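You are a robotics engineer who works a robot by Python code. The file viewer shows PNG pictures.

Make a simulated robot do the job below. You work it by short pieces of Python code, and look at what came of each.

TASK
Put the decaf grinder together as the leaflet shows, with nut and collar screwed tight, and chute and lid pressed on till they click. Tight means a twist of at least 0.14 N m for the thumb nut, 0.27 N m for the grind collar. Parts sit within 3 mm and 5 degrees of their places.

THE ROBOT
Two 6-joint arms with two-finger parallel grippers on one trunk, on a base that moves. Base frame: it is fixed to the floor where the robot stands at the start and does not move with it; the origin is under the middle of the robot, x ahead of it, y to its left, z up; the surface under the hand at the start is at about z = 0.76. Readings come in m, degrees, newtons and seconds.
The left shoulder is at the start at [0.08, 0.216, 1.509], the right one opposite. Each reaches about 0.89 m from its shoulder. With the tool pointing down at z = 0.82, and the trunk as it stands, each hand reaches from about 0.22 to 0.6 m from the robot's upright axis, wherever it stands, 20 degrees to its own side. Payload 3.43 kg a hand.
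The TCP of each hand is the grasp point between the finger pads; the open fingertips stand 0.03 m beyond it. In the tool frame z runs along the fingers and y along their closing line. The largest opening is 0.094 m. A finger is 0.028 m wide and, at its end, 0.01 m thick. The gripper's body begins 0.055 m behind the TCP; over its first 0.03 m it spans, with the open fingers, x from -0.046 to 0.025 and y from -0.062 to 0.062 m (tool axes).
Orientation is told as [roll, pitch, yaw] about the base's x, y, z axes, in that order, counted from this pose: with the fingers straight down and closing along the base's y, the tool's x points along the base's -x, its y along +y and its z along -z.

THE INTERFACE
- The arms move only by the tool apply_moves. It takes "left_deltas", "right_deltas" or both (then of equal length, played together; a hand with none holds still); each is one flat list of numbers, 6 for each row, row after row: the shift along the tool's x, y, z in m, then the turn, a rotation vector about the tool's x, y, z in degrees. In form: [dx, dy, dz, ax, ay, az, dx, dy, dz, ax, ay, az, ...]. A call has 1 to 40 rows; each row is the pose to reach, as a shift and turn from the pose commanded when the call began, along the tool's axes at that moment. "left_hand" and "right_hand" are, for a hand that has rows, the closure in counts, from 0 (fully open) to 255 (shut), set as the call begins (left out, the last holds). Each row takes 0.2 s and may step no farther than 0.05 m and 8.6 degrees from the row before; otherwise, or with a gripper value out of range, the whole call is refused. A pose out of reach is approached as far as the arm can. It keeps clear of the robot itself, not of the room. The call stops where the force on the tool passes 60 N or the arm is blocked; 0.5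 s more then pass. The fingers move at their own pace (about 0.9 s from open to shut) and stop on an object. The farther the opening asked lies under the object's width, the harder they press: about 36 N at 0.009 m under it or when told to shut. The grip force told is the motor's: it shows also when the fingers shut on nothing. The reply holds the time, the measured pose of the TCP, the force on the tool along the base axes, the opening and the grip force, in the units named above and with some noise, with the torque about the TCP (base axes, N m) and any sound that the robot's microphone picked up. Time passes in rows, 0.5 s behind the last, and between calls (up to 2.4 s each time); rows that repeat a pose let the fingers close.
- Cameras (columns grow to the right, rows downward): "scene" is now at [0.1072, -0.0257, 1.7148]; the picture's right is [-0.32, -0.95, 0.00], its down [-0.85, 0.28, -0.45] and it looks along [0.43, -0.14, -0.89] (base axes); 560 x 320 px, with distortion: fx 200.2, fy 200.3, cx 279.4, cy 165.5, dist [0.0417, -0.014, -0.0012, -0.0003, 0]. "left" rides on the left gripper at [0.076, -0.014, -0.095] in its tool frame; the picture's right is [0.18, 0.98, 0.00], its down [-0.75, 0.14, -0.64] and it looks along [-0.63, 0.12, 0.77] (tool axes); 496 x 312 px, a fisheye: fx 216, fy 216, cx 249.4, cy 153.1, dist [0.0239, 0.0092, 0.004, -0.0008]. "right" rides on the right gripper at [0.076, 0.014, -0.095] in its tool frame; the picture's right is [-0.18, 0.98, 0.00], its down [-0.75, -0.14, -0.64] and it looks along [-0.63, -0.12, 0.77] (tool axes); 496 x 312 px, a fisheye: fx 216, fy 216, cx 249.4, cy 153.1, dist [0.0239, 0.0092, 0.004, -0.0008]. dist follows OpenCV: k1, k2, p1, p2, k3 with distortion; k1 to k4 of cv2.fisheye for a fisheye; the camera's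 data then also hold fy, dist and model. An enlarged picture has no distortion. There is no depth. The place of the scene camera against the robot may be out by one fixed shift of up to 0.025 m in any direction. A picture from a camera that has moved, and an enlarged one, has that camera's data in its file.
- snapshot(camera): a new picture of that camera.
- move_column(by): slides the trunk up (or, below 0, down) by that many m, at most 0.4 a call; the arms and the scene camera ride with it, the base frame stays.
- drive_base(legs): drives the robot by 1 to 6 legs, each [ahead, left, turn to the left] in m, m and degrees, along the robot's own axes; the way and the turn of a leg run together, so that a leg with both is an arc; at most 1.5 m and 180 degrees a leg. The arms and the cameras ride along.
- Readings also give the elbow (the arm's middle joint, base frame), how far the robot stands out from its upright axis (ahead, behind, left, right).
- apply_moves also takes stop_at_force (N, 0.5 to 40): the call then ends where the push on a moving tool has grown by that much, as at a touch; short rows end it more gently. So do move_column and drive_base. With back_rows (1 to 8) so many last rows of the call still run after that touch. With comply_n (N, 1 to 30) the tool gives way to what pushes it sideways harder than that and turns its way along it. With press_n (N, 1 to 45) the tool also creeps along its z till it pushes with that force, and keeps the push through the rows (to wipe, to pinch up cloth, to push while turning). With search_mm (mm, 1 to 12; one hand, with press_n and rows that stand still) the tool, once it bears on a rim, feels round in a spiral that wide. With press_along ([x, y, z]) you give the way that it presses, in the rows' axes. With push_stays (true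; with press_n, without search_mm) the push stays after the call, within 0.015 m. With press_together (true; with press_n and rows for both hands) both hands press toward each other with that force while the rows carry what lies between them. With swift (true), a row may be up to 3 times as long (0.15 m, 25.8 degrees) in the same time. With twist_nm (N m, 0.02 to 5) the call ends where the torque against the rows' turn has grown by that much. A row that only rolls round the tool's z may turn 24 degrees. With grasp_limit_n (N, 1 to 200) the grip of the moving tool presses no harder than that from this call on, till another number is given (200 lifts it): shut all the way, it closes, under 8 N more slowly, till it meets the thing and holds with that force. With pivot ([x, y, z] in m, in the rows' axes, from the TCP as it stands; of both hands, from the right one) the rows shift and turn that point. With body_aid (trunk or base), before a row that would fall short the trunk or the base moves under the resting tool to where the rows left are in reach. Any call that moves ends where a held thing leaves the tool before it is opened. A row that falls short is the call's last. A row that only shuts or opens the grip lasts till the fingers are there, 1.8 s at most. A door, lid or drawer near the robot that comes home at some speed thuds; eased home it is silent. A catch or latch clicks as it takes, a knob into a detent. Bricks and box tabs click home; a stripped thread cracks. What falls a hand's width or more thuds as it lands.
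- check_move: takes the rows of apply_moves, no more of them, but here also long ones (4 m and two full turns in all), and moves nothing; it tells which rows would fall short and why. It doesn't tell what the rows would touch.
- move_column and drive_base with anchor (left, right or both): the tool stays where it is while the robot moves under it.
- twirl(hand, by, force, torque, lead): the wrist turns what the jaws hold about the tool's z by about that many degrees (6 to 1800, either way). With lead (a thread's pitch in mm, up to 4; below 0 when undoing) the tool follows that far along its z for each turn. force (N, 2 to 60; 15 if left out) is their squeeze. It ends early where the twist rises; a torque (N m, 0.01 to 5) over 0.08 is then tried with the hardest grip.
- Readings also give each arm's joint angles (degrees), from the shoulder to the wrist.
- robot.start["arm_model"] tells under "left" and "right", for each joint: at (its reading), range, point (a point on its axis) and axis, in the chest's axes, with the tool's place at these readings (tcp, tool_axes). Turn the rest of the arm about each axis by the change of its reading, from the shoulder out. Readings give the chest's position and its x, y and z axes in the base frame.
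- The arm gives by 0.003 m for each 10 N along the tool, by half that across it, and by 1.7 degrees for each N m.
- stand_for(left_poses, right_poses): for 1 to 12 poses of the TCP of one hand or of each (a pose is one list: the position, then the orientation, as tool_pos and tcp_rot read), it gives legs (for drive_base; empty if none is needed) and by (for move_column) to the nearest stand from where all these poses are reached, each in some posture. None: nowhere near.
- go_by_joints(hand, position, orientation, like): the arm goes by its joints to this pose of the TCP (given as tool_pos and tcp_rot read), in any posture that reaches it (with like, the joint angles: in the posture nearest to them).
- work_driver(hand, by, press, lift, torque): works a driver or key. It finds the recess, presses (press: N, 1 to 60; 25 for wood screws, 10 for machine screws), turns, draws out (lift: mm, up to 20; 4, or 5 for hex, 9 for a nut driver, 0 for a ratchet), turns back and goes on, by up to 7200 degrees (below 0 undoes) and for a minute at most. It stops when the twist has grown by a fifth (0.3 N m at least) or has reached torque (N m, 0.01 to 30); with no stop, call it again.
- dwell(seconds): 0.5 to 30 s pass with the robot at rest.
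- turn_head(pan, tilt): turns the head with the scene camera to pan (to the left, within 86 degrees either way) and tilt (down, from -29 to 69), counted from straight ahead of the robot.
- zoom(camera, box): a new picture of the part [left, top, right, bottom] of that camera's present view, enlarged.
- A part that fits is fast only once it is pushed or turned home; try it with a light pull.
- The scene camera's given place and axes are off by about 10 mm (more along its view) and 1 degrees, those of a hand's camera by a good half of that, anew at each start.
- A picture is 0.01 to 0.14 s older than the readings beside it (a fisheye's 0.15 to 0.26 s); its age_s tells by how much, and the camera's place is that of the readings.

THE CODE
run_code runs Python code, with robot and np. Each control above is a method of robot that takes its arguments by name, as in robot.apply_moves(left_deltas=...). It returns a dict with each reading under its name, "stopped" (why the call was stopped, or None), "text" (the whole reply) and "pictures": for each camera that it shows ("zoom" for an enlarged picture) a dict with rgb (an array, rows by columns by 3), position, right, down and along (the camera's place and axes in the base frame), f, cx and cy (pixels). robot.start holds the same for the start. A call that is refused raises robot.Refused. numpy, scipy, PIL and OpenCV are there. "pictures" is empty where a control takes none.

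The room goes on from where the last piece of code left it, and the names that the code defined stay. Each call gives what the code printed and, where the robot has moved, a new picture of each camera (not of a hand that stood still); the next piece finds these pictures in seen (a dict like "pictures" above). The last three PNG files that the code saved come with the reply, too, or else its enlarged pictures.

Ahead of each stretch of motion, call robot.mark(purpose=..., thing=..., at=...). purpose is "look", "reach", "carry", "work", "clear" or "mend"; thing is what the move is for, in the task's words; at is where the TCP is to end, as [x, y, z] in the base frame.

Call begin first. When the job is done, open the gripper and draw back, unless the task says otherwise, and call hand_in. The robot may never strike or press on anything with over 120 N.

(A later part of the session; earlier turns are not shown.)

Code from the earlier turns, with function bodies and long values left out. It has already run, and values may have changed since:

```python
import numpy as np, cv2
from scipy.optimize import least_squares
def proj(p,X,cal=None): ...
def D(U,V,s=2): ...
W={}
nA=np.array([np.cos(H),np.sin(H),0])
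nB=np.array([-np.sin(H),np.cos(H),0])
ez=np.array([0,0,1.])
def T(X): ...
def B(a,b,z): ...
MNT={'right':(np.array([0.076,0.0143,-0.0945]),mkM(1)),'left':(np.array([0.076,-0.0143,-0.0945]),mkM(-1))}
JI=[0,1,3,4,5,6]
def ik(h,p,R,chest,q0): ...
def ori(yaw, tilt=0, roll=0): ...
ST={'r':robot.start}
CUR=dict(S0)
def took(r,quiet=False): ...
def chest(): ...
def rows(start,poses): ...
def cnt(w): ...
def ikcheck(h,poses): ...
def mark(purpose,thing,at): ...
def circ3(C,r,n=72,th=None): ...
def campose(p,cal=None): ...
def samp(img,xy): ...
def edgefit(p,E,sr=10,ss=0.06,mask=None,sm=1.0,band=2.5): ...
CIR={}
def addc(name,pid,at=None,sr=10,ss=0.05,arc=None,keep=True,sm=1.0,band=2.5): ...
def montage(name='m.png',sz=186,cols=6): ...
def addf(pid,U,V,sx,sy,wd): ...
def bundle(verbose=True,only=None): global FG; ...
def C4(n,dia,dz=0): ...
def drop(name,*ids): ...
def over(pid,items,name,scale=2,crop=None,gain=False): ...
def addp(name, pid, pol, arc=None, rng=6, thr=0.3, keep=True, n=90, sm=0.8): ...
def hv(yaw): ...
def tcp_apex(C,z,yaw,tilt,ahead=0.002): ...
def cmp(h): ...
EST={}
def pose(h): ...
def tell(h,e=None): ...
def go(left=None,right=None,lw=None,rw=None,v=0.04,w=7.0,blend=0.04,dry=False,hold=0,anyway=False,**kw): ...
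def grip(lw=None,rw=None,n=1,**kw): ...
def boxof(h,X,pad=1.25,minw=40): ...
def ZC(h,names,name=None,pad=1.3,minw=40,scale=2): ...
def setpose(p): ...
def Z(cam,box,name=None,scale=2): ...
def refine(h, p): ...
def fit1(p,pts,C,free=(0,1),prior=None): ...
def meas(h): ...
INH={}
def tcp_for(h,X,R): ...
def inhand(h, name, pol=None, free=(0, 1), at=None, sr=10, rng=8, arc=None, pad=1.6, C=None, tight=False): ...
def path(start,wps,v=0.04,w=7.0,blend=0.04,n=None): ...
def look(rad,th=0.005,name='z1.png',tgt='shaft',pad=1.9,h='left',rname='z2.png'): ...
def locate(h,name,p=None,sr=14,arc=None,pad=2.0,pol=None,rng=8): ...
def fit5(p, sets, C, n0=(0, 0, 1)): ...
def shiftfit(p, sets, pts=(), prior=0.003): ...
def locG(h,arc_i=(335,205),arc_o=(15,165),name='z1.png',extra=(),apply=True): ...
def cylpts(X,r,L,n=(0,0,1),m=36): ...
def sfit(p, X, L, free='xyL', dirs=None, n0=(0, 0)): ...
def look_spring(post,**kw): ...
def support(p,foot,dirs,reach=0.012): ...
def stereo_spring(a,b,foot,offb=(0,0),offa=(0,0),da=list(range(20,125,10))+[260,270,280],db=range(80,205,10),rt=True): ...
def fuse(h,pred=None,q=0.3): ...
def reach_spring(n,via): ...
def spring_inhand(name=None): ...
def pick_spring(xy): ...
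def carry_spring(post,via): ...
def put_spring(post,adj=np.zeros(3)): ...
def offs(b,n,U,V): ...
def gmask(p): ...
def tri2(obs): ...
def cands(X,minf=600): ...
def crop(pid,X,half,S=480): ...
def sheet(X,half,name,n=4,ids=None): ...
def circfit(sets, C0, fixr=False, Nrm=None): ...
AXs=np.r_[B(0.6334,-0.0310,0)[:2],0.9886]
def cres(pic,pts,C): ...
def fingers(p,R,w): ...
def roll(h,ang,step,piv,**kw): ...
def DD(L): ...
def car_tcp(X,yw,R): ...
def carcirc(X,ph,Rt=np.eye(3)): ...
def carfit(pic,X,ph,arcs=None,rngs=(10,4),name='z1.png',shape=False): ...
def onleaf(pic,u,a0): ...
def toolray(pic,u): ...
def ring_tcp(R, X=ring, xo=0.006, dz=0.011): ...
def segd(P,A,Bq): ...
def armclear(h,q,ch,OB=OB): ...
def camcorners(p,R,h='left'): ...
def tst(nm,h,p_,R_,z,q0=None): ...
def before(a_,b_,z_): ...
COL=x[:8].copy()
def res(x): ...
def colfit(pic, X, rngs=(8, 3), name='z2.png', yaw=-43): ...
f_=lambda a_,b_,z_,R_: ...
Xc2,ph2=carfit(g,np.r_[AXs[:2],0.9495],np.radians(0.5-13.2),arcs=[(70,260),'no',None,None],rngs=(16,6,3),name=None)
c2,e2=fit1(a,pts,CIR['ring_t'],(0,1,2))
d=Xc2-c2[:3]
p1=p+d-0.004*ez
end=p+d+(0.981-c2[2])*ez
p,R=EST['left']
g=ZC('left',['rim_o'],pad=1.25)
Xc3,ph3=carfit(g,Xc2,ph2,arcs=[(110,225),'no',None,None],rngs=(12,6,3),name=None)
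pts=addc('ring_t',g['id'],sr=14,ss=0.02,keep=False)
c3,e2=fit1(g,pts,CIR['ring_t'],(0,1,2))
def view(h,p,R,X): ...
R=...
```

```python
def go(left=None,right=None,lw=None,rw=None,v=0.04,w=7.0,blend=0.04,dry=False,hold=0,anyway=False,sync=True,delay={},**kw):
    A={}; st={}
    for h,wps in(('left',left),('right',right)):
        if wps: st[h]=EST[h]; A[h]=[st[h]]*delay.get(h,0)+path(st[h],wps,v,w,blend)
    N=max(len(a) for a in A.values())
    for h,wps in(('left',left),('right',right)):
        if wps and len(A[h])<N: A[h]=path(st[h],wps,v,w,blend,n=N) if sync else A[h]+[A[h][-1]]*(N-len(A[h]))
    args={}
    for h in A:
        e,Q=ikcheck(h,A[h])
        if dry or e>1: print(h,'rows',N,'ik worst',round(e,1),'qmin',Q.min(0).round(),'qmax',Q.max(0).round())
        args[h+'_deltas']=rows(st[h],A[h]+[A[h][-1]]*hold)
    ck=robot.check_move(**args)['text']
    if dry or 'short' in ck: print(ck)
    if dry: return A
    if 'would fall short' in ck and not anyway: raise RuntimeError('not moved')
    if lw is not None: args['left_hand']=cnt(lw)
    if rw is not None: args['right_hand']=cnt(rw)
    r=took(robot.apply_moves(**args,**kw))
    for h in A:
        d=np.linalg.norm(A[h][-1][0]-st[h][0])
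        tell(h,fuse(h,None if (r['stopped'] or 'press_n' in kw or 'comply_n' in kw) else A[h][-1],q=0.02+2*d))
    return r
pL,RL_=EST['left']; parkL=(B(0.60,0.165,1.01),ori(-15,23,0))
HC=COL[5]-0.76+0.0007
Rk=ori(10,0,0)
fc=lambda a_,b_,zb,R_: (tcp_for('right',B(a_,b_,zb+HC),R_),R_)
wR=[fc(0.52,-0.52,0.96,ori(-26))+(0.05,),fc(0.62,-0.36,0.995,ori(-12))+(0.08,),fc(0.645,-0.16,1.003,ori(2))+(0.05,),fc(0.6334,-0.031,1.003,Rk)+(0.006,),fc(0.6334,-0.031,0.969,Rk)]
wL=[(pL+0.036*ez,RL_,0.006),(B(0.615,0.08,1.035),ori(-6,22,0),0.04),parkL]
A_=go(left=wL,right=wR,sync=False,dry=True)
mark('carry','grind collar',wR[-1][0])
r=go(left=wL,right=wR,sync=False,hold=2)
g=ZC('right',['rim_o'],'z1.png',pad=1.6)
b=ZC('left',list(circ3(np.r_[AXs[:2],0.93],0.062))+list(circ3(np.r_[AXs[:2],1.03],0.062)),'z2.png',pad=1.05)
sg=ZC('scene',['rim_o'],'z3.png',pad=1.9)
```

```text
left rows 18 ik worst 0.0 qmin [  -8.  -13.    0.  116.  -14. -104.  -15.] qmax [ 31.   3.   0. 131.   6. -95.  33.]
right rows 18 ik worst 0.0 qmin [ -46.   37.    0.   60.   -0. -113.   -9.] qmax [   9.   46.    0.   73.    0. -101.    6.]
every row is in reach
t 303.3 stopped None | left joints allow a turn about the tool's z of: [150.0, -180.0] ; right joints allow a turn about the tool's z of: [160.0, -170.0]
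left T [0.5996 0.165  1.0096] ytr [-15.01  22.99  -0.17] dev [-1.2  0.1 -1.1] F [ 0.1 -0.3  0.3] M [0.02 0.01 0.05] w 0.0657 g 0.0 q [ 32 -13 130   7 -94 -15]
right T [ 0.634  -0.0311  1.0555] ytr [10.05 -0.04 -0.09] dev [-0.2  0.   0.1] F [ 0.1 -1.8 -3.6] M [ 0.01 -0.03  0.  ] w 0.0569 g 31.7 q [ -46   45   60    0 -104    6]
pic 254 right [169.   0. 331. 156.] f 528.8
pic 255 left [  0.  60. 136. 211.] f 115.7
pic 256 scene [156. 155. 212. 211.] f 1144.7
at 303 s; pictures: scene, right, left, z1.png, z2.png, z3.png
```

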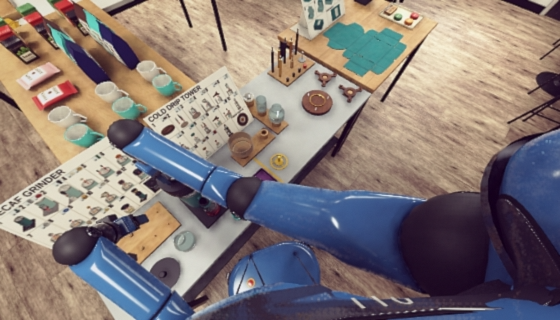

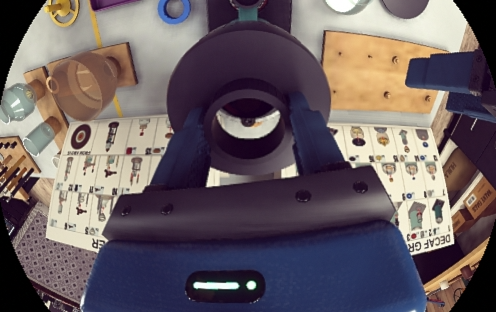

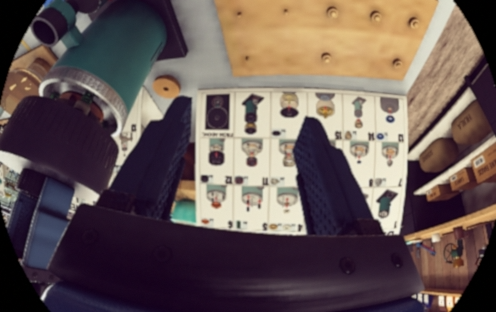

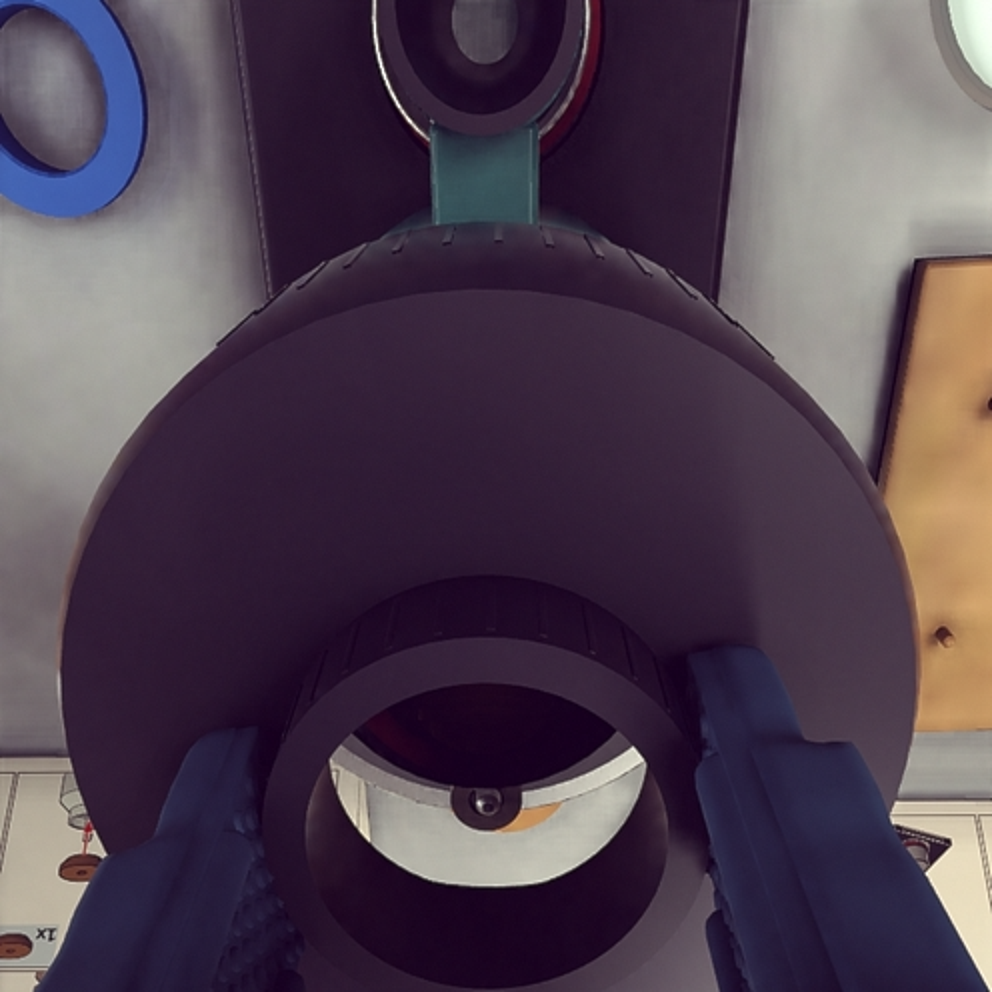

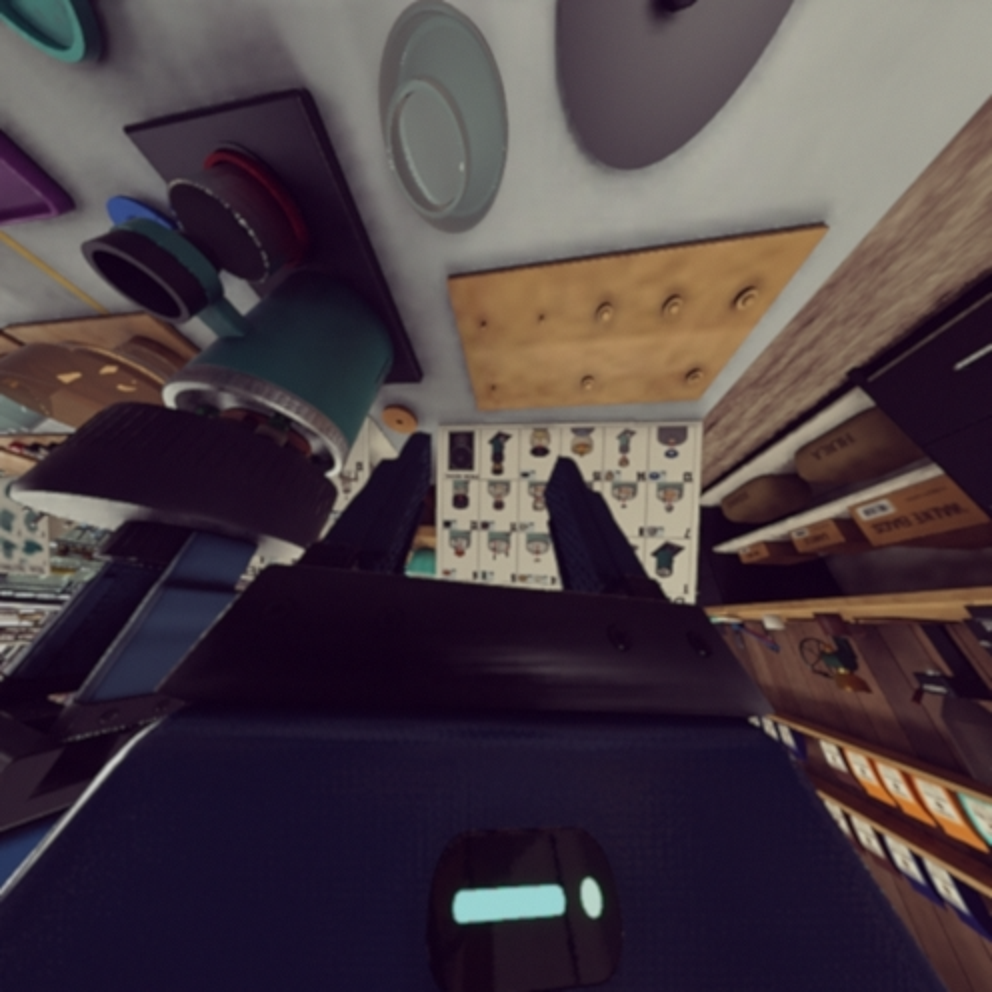

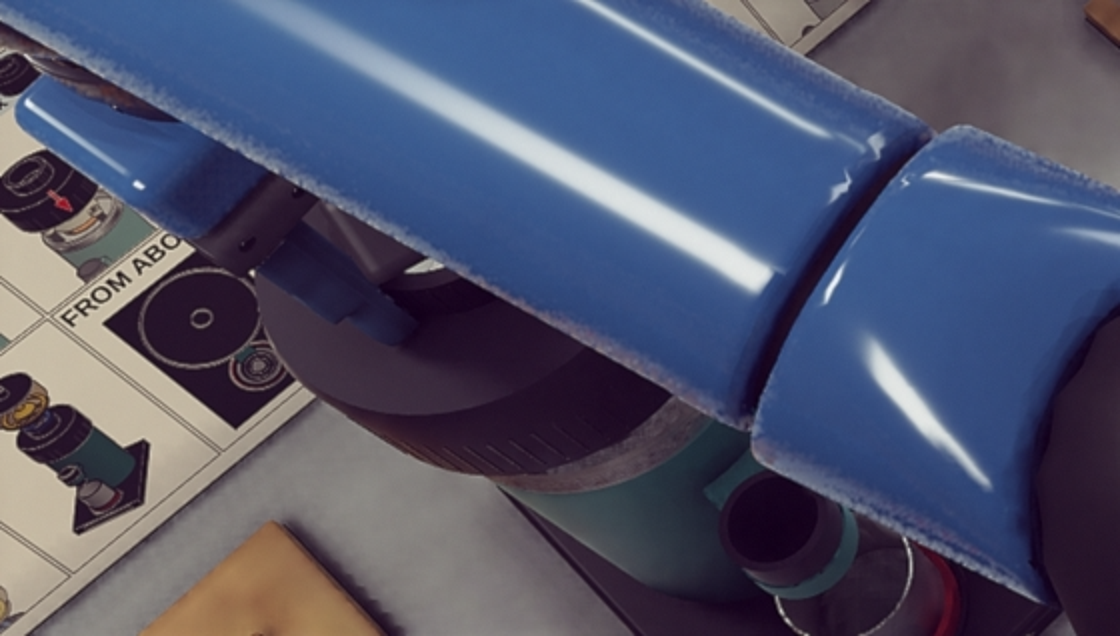

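```python
p,R=EST['right']; Xn=p+R@INH['right']
b=Z('left',[22,60,135,173])
cir=[circ3(CIR['rim_o'],CIR['rim_o'][3]),circ3(Xn-HC*ez,0.0615),circ3(Xn-(COL[5]-COL[3])*ez,COL[2])]
over(b['id'],cir,'z1.png',gain=1.8)
g2=ZC('right',[W['postB']+0.03*nB,W['postB']-0.03*nB,W['postB']+0.02*nA,W['postB']-0.02*nA],pad=1.1)
over(g2['id'],[circ3(CIR['rim_o'],CIR['rim_o'][3],200),circ3(CIR['rim_i'],CIR['rim_i'][3],200),circ3(W['postB']-0.001*ez,0.0025),circ3(W['postB']-0.0015*ez,0.0079)],'z2.png',gain=1.5)
g3=Z('right',[205,0,290,45])
over(g3['id'],[circ3(CIR['hold_o'],CIR['hold_o'][3]),circ3(CIR['hold_i'],CIR['hold_i'][3])],'z3.png',gain=1.5)
print({k:(T(CIR[k][:3]),CIR[k][3]) for k in('hold_o','hold_i','chute_t','chute_i','rim_o','rim_i')})
```

```text
pic 258 right [219.  90. 281. 151.] f 1670.7
{'hold_o': (array([ 0.5438, -0.0318,  0.8933]), np.float64(0.018955260604619373)), 'hold_i': (array([ 0.5438, -0.0318,  0.8926]), np.float64(0.013489417989513025)), 'chute_t': (array([ 0.65  , -0.4635,  0.8306]), np.float64(0.01761773589294136)), 'chute_i': (array([ 0.65  , -0.4635,  0.8306]), np.float64(0.014652284586877142)), 'rim_o': (array([ 0.6335, -0.0311,  0.9425]), np.float64(0.05441025751433249)), 'rim_i': (array([ 0.6335, -0.0311,  0.9428]), np.float64(0.04980189320335029))}
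at 303 s; pictures: z1.png, z2.png, z3.png
```

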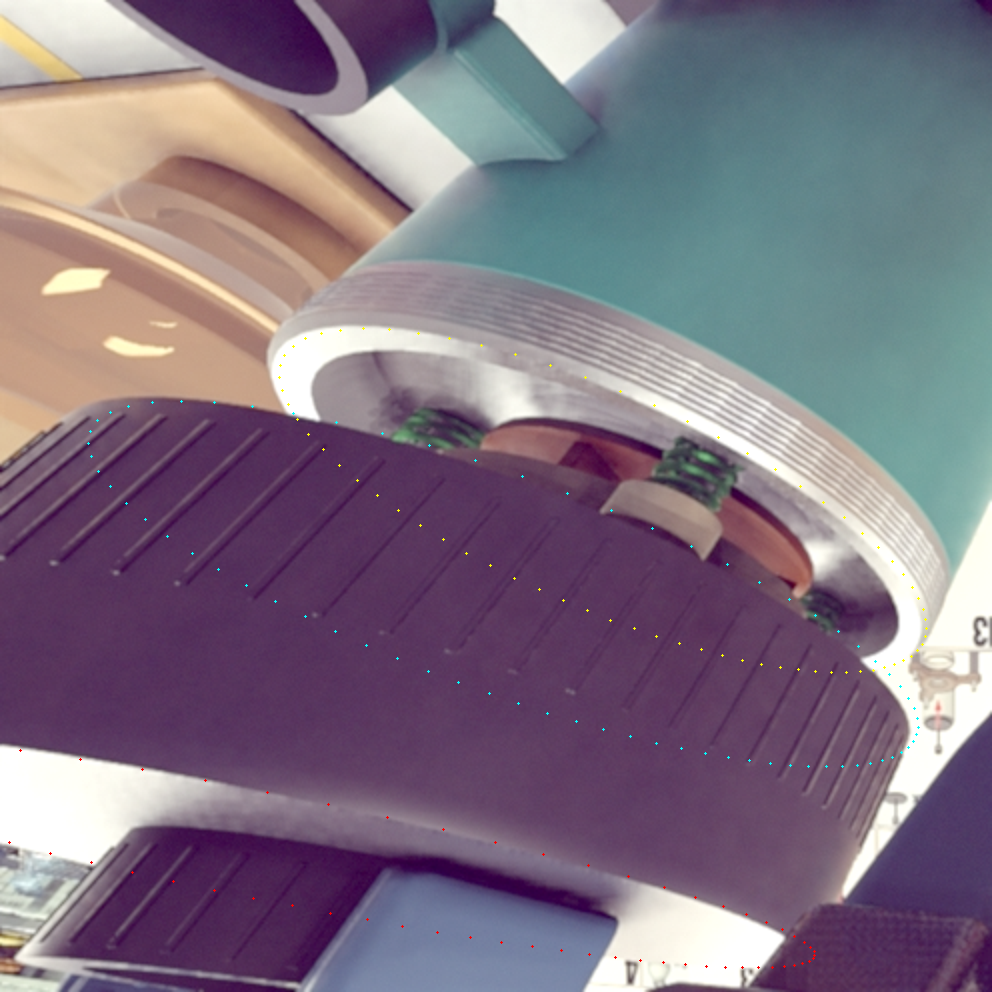

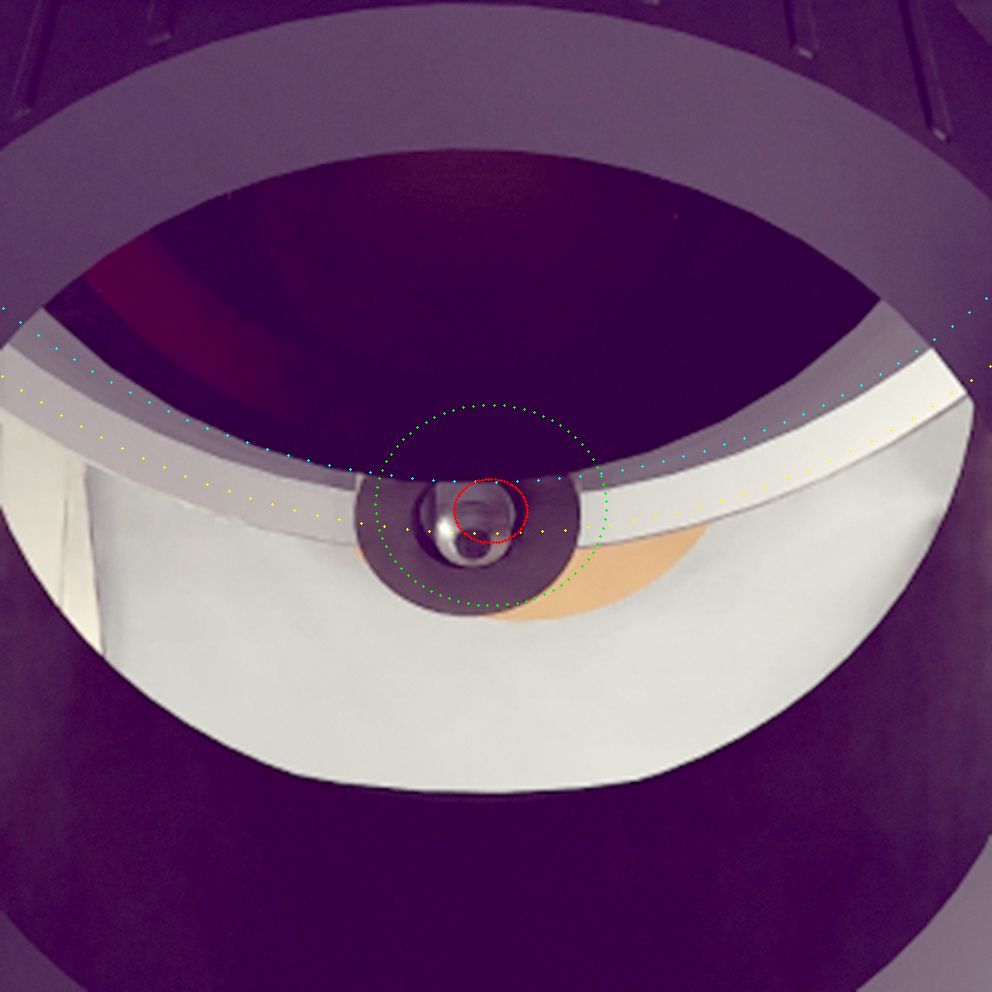

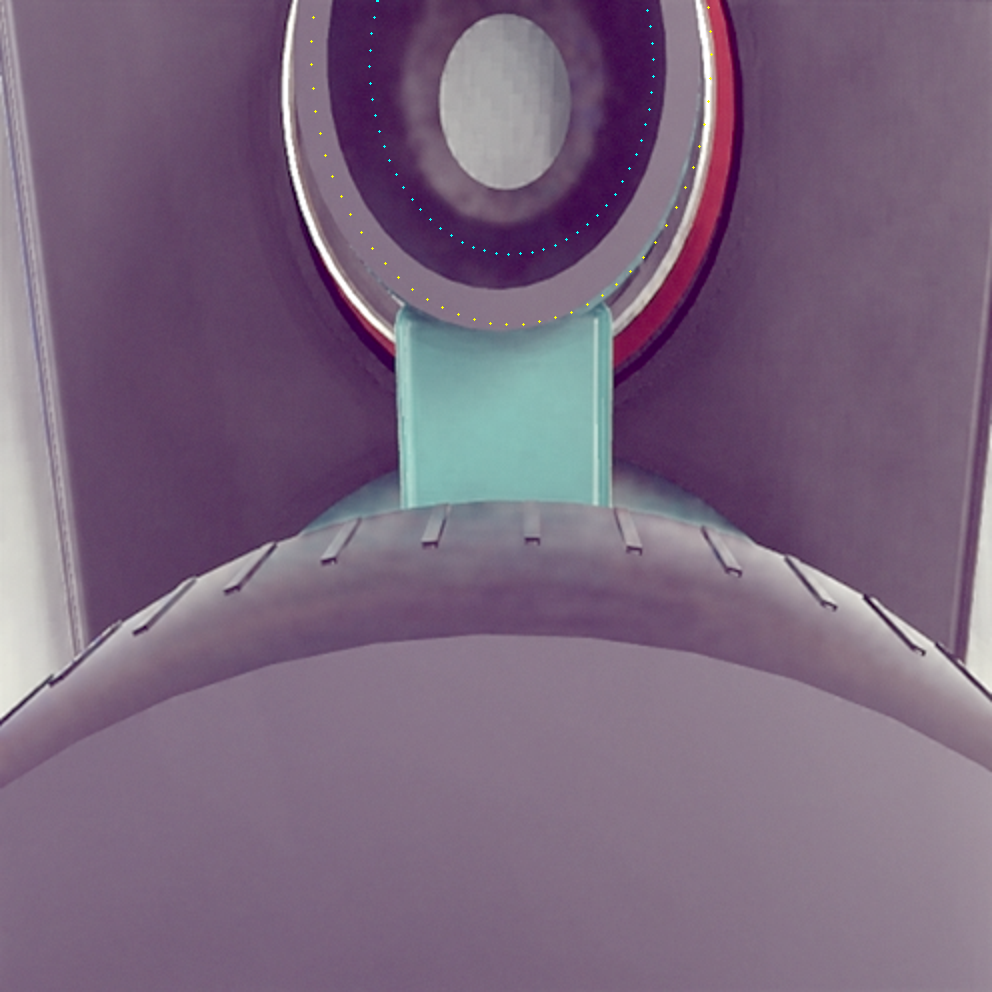

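```python
ri_=DD([(10,346),(100,402),(200,452),(300,483),(352,491),(585,492),(660,477),(760,443),(850,400),(930,350)])
ro_=DD([(5,410),(100,461),(200,507),(300,537),(350,545),(580,548),(660,535),(760,503),(860,459),(960,397)])
ch_o=DD([(296,60),(310,165),(350,250),(410,308),(500,331),(590,303),(650,240),(690,150),(701,60)])
ch_i=DD([(328,50),(340,140),(375,215),(430,270),(498,289),(565,270),(620,212),(655,135),(666,50)])
lri=DD([(313,395),(330,366),(380,350),(450,353),(550,375),(640,408),(760,470),(840,535),(885,590),(896,620),(885,642)])
lro=DD([(273,372),(290,342),(340,324),(400,324),(500,343),(600,377),(700,423),(800,490),(880,565),(915,615),(918,642)])
lcb=DD([(120,402),(180,401),(250,409),(330,425),(400,443),(500,476),(600,513),(700,560),(790,607),(860,660),(895,700),(908,725)])
lct=DD([(10,746),(100,759),(200,776),(300,796),(660,886),(740,912),(780,928)])
def res(x):
    d=np.r_[x[:3],0]; dl=np.r_[x[3:6],0]; rc=x[6]; zc=x[7]
    cht=np.r_[CIR['hold_o'][:2],zc]
    o=[cres(g2,ri_,CIR['rim_i']-d)*0.5,cres(g2,ro_,CIR['rim_o']-d)*0.5,(np.ravel(proj(g2,(W['postB']-x[:3])[None]))-np.array(D(473,542)))*0.5,
       cres(g3,ch_o,np.r_[cht,0.0176]-d)*0.5,cres(g3,ch_i,np.r_[cht,0.01465]-d)*0.5,
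       cres(b,lri,CIR['rim_i']+dl),cres(b,lro,CIR['rim_o']+dl),cres(b,lcb,np.r_[Xn-HC*ez,rc]+d+dl),cres(b,lct,np.r_[Xn-(COL[5]-COL[3])*ez,COL[2]]+d+dl),[(rc-0.0608)/0.0003,(zc-0.912)/0.002]]
    return np.concatenate(o)
s=least_squares(res,np.r_[np.zeros(6),0.0608,0.912],x_scale=1e-3,loss='soft_l1'); x=s.x; print(T(x[:3])*1e3,T(x[3:6])*1e3,x[6:],np.std(s.fun)); d=x[:3]; dl=x[3:6]
print('neck top',T(Xn+d))
over(b['id'],[circ3(CIR['rim_o'][:3]+dl,CIR['rim_o'][3]),circ3(Xn+d+dl-HC*ez,x[6]),circ3(Xn+d+dl-(COL[5]-COL[3])*ez,COL[2])],'z1.png',gain=1.8)
over(g2['id'],[circ3(CIR['rim_o'][:3]-d,CIR['rim_o'][3],200),circ3(CIR['rim_i'][:3]-d,CIR['rim_i'][3],200),circ3(W['postB']-d,0.0015)],'z2.png',gain=1.5)
```

```text
[-1.8383  1.0876  0.5563] [-0.1445 -1.9585 -0.7417] [0.0595 0.9125] 1.5749821648034517
neck top [ 0.6315 -0.0299  1.0455]
at 303 s; pictures: z1.png, z2.png
```

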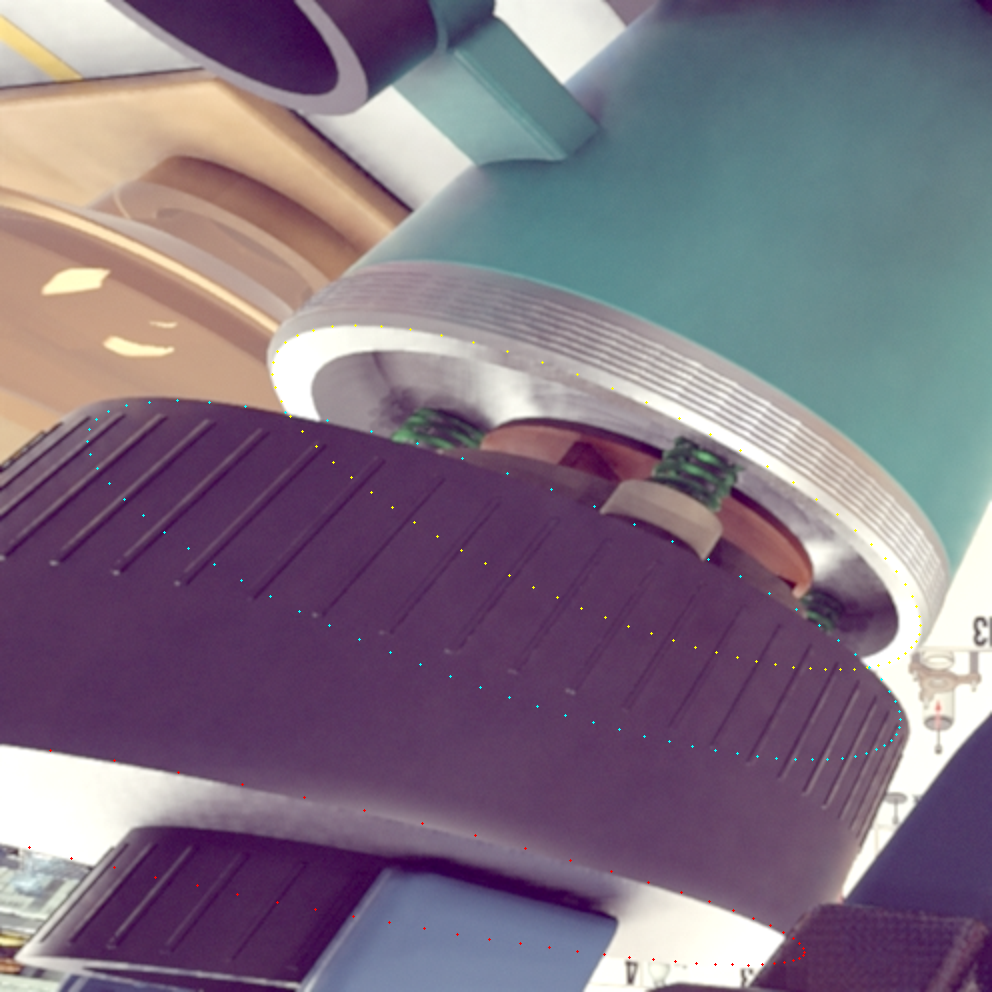

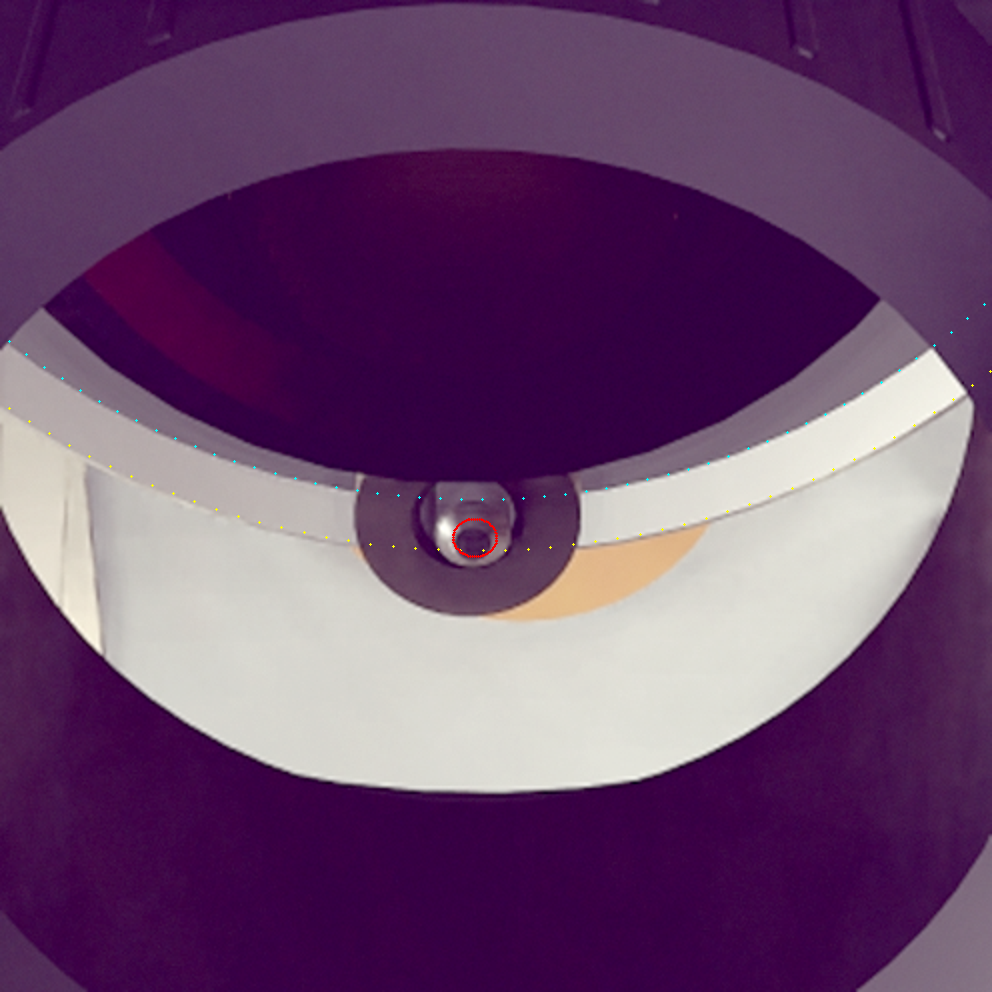

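```python
EST['right']=(p+d,R); p,R=EST['right']; Xn=p+R@INH['right']; dd=AXs-Xn; dd[2]=0; print(T(dd))
p1=p+dd-0.006*ez; end=p+dd-0.043*ez
mark('carry','grind collar',end)
r=go(right=[(p1,R,0.0),(end,R)],v=0.005,stop_at_force=4)
p,R=EST['right']; Xn=p+R@INH['right']; print('neck top',T(Xn),'bottom',Xn[2]-HC)
b=Z('left',[22,60,135,173],'z1.png'); g=Z('right',[165,10,335,180],'z2.png')
```

```text
[ 0.0019 -0.0011  0.    ]
t 305.7 stopped stopped in row 10 (right hand): the force on the tool changed by as much as was asked; the commanded pose now lies on the row's line, as far along as the tool got | right joints allow a turn about the tool's z of: [160.0, -170.0] ; stopped in row 10 (right hand): the force on the tool changed by as much as was asked; the commanded pose now lies on the row's line, as far along as the tool got
right T [ 0.6338 -0.0316  1.0216] ytr [ 9.93 -0.   -0.04] dev None F [ 0.7  0.9 -3.7] M [ 0.12 -0.12 -0.01] w 0.0569 g 32.1 q [-46  44  54   0 -99   6]
neck top [ 0.6331 -0.0315  1.011 ] bottom 0.9351400455502019
at 306 s; pictures: scene, right, z1.png, z2.png
```

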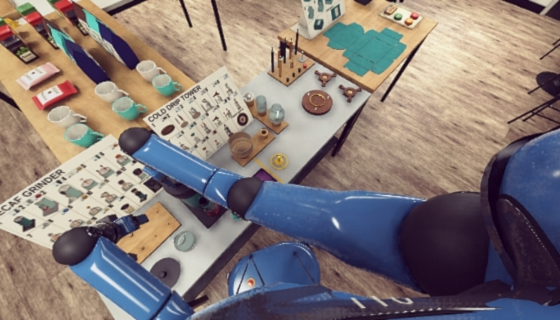

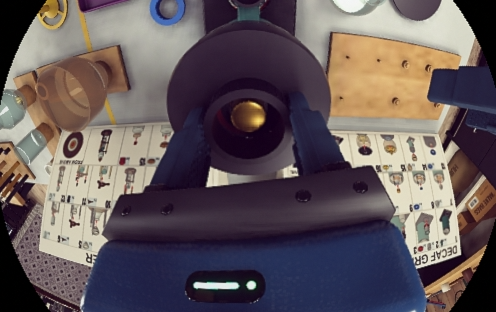

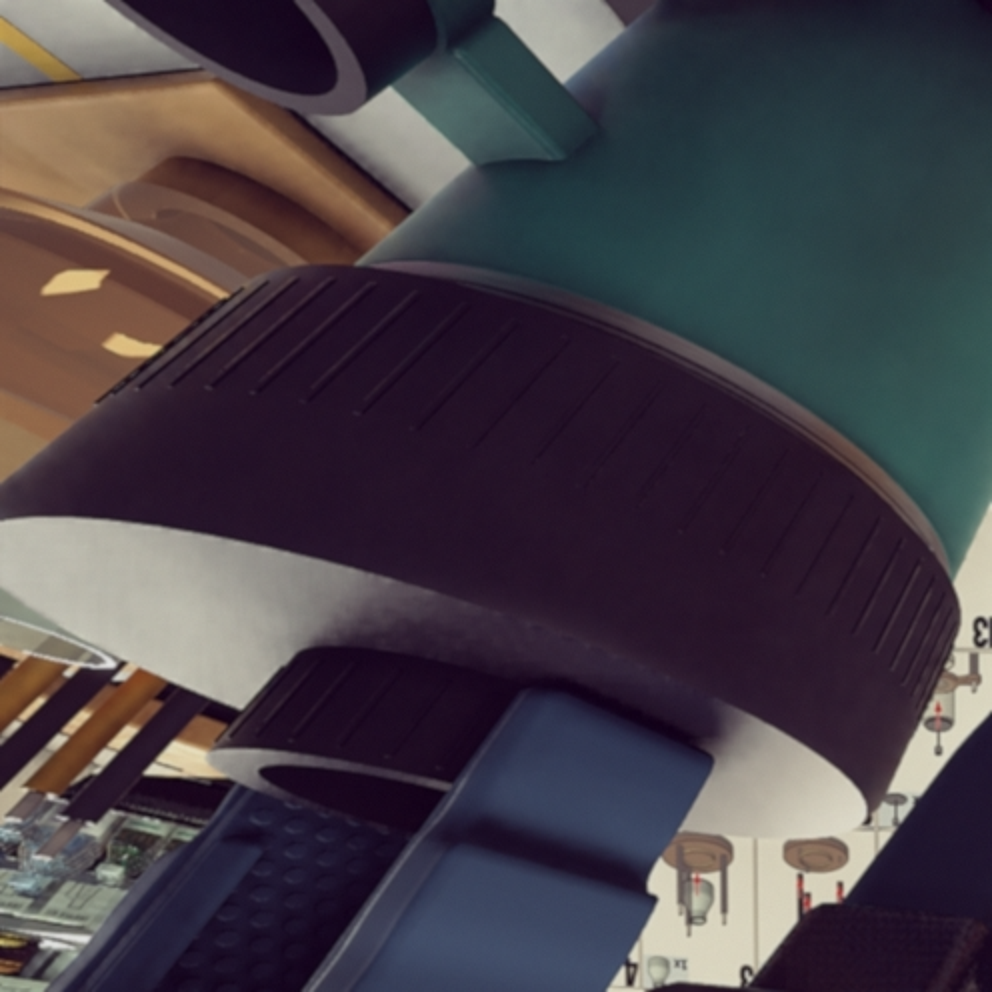

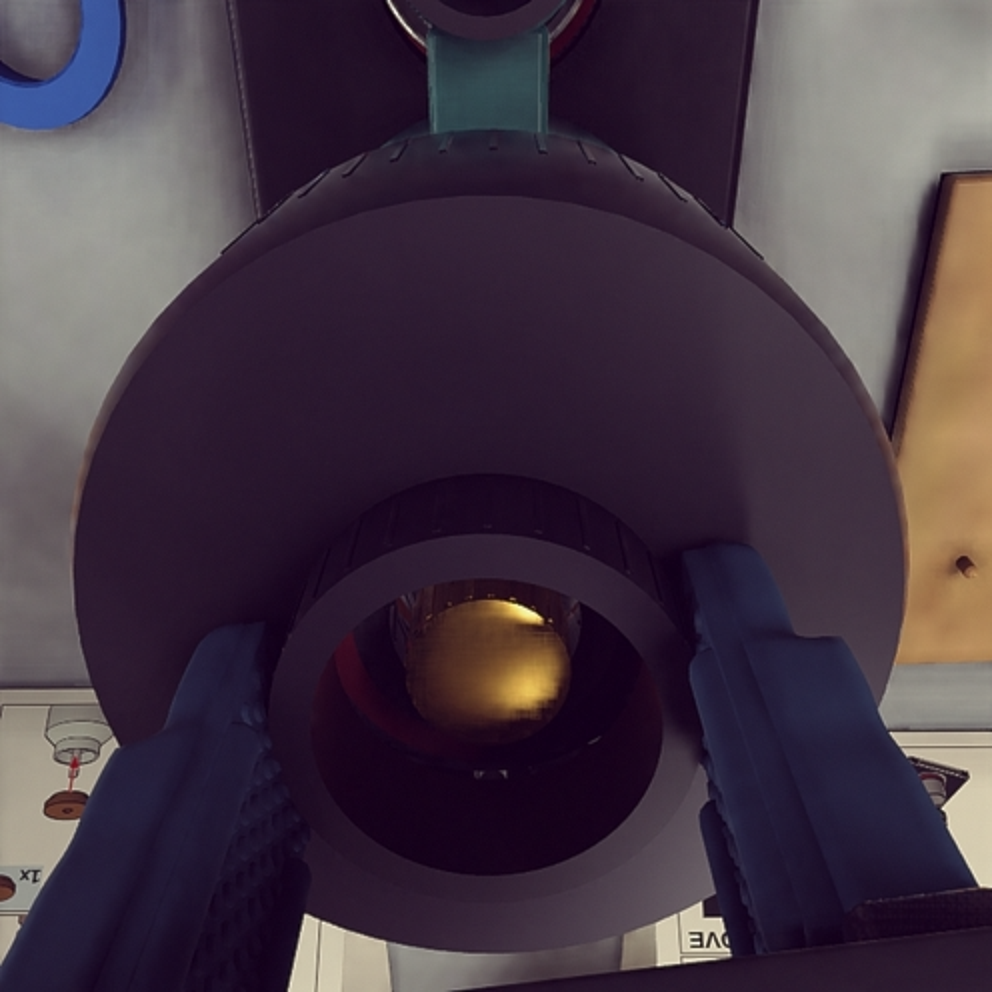

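```python
mark('work','grind collar',EST['right'][0])
b0=b
r=robot.apply_moves(right_deltas=[0.]*18,press_n=5); took(r); fuse('right'); tell('right')
r=roll('right',150,15,[0.0005,0,0],press_n=5,twist_nm=0.15,hold=2)
b=Z('left',[22,60,135,173],'z1.png'); g=Z('right',[165,10,335,180],'z2.png')
```

```text
t 306.5 stopped None | right joints allow a turn about the tool's z of: [160.0, -170.0]
right T [ 0.6338 -0.0316  1.0216] ytr [ 9.93 -0.01 -0.04] dev None F [-1.9  0.4  4.2] M [0.16 0.07 0.01] w 0.0569 g 30.8 q [-46  44  54   0 -98   6]
t 309.1 stopped None | right joints allow a turn about the tool's z of: [10.0, -320.0]
right T [ 0.6377 -0.0301  1.021 ] ytr [-139.71   -0.15   -0.19] dev None F [2.5 2.8 0.7] M [-0.04  0.05  0.07] w 0.0569 g 31.1 q [-45  44  54   0 -98 156]
{'right_mean force': [2.4, 1.37, 2.82]}
at 309 s; pictures: scene, right, z1.png, z2.png
```

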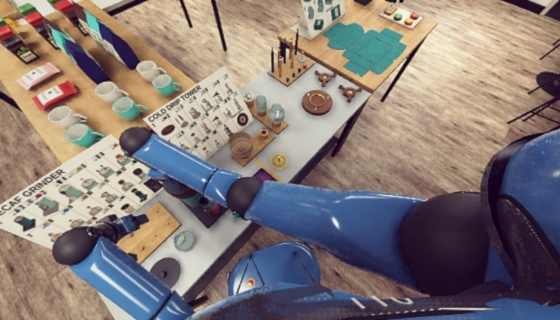

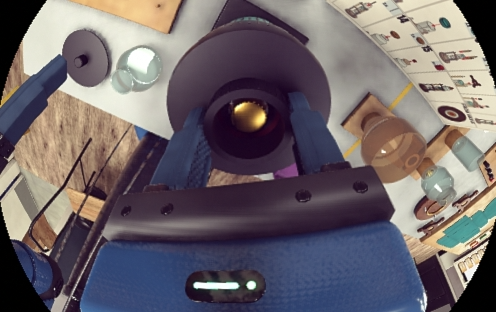

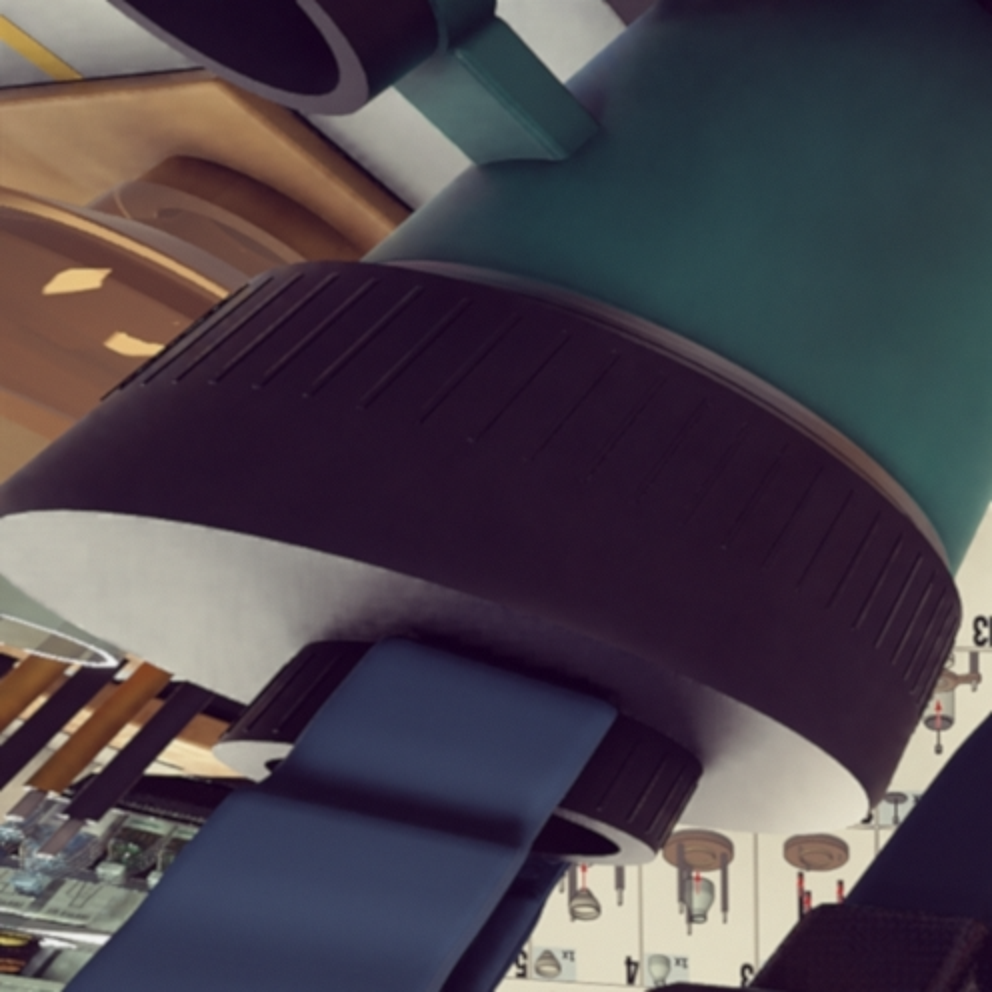

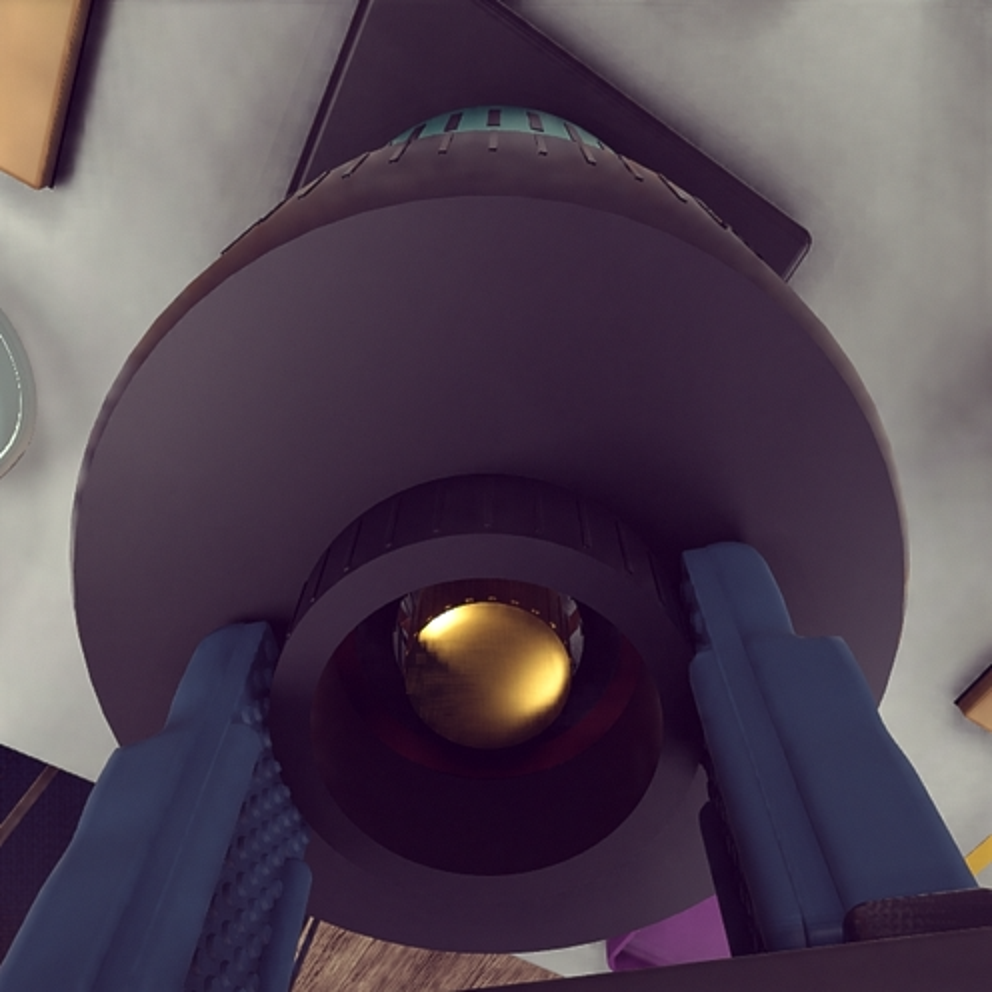

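```python
mark('work','grind collar',EST['right'][0]-0.005*ez)
r=robot.twirl(hand='right',by=1800,force=20,torque=0.38,lead=1.5); took(r); fuse('right'); tell('right'); print(r['stopped'])
b=Z('left',[22,60,135,173],'z1.png'); g=Z('right',[165,10,335,180],'z2.png')
```

```text
t 380.9 stopped the twist at the wrist rose to the torque asked for | fingers rolled: 918.0 ; strokes: 8 ; stopped: the twist at the wrist rose to the torque asked for
right T [ 0.6363 -0.0313  1.015 ] ytr [65.51  0.11 -0.01] dev None F [0.5 0.  0.6] M [0.03 0.02 0.01] w 0.0719 g 0.0 q [-45  44  53   0 -97 -49]
the twist at the wrist rose to the torque asked for
at 381 s; pictures: scene, right, z1.png, z2.png
```

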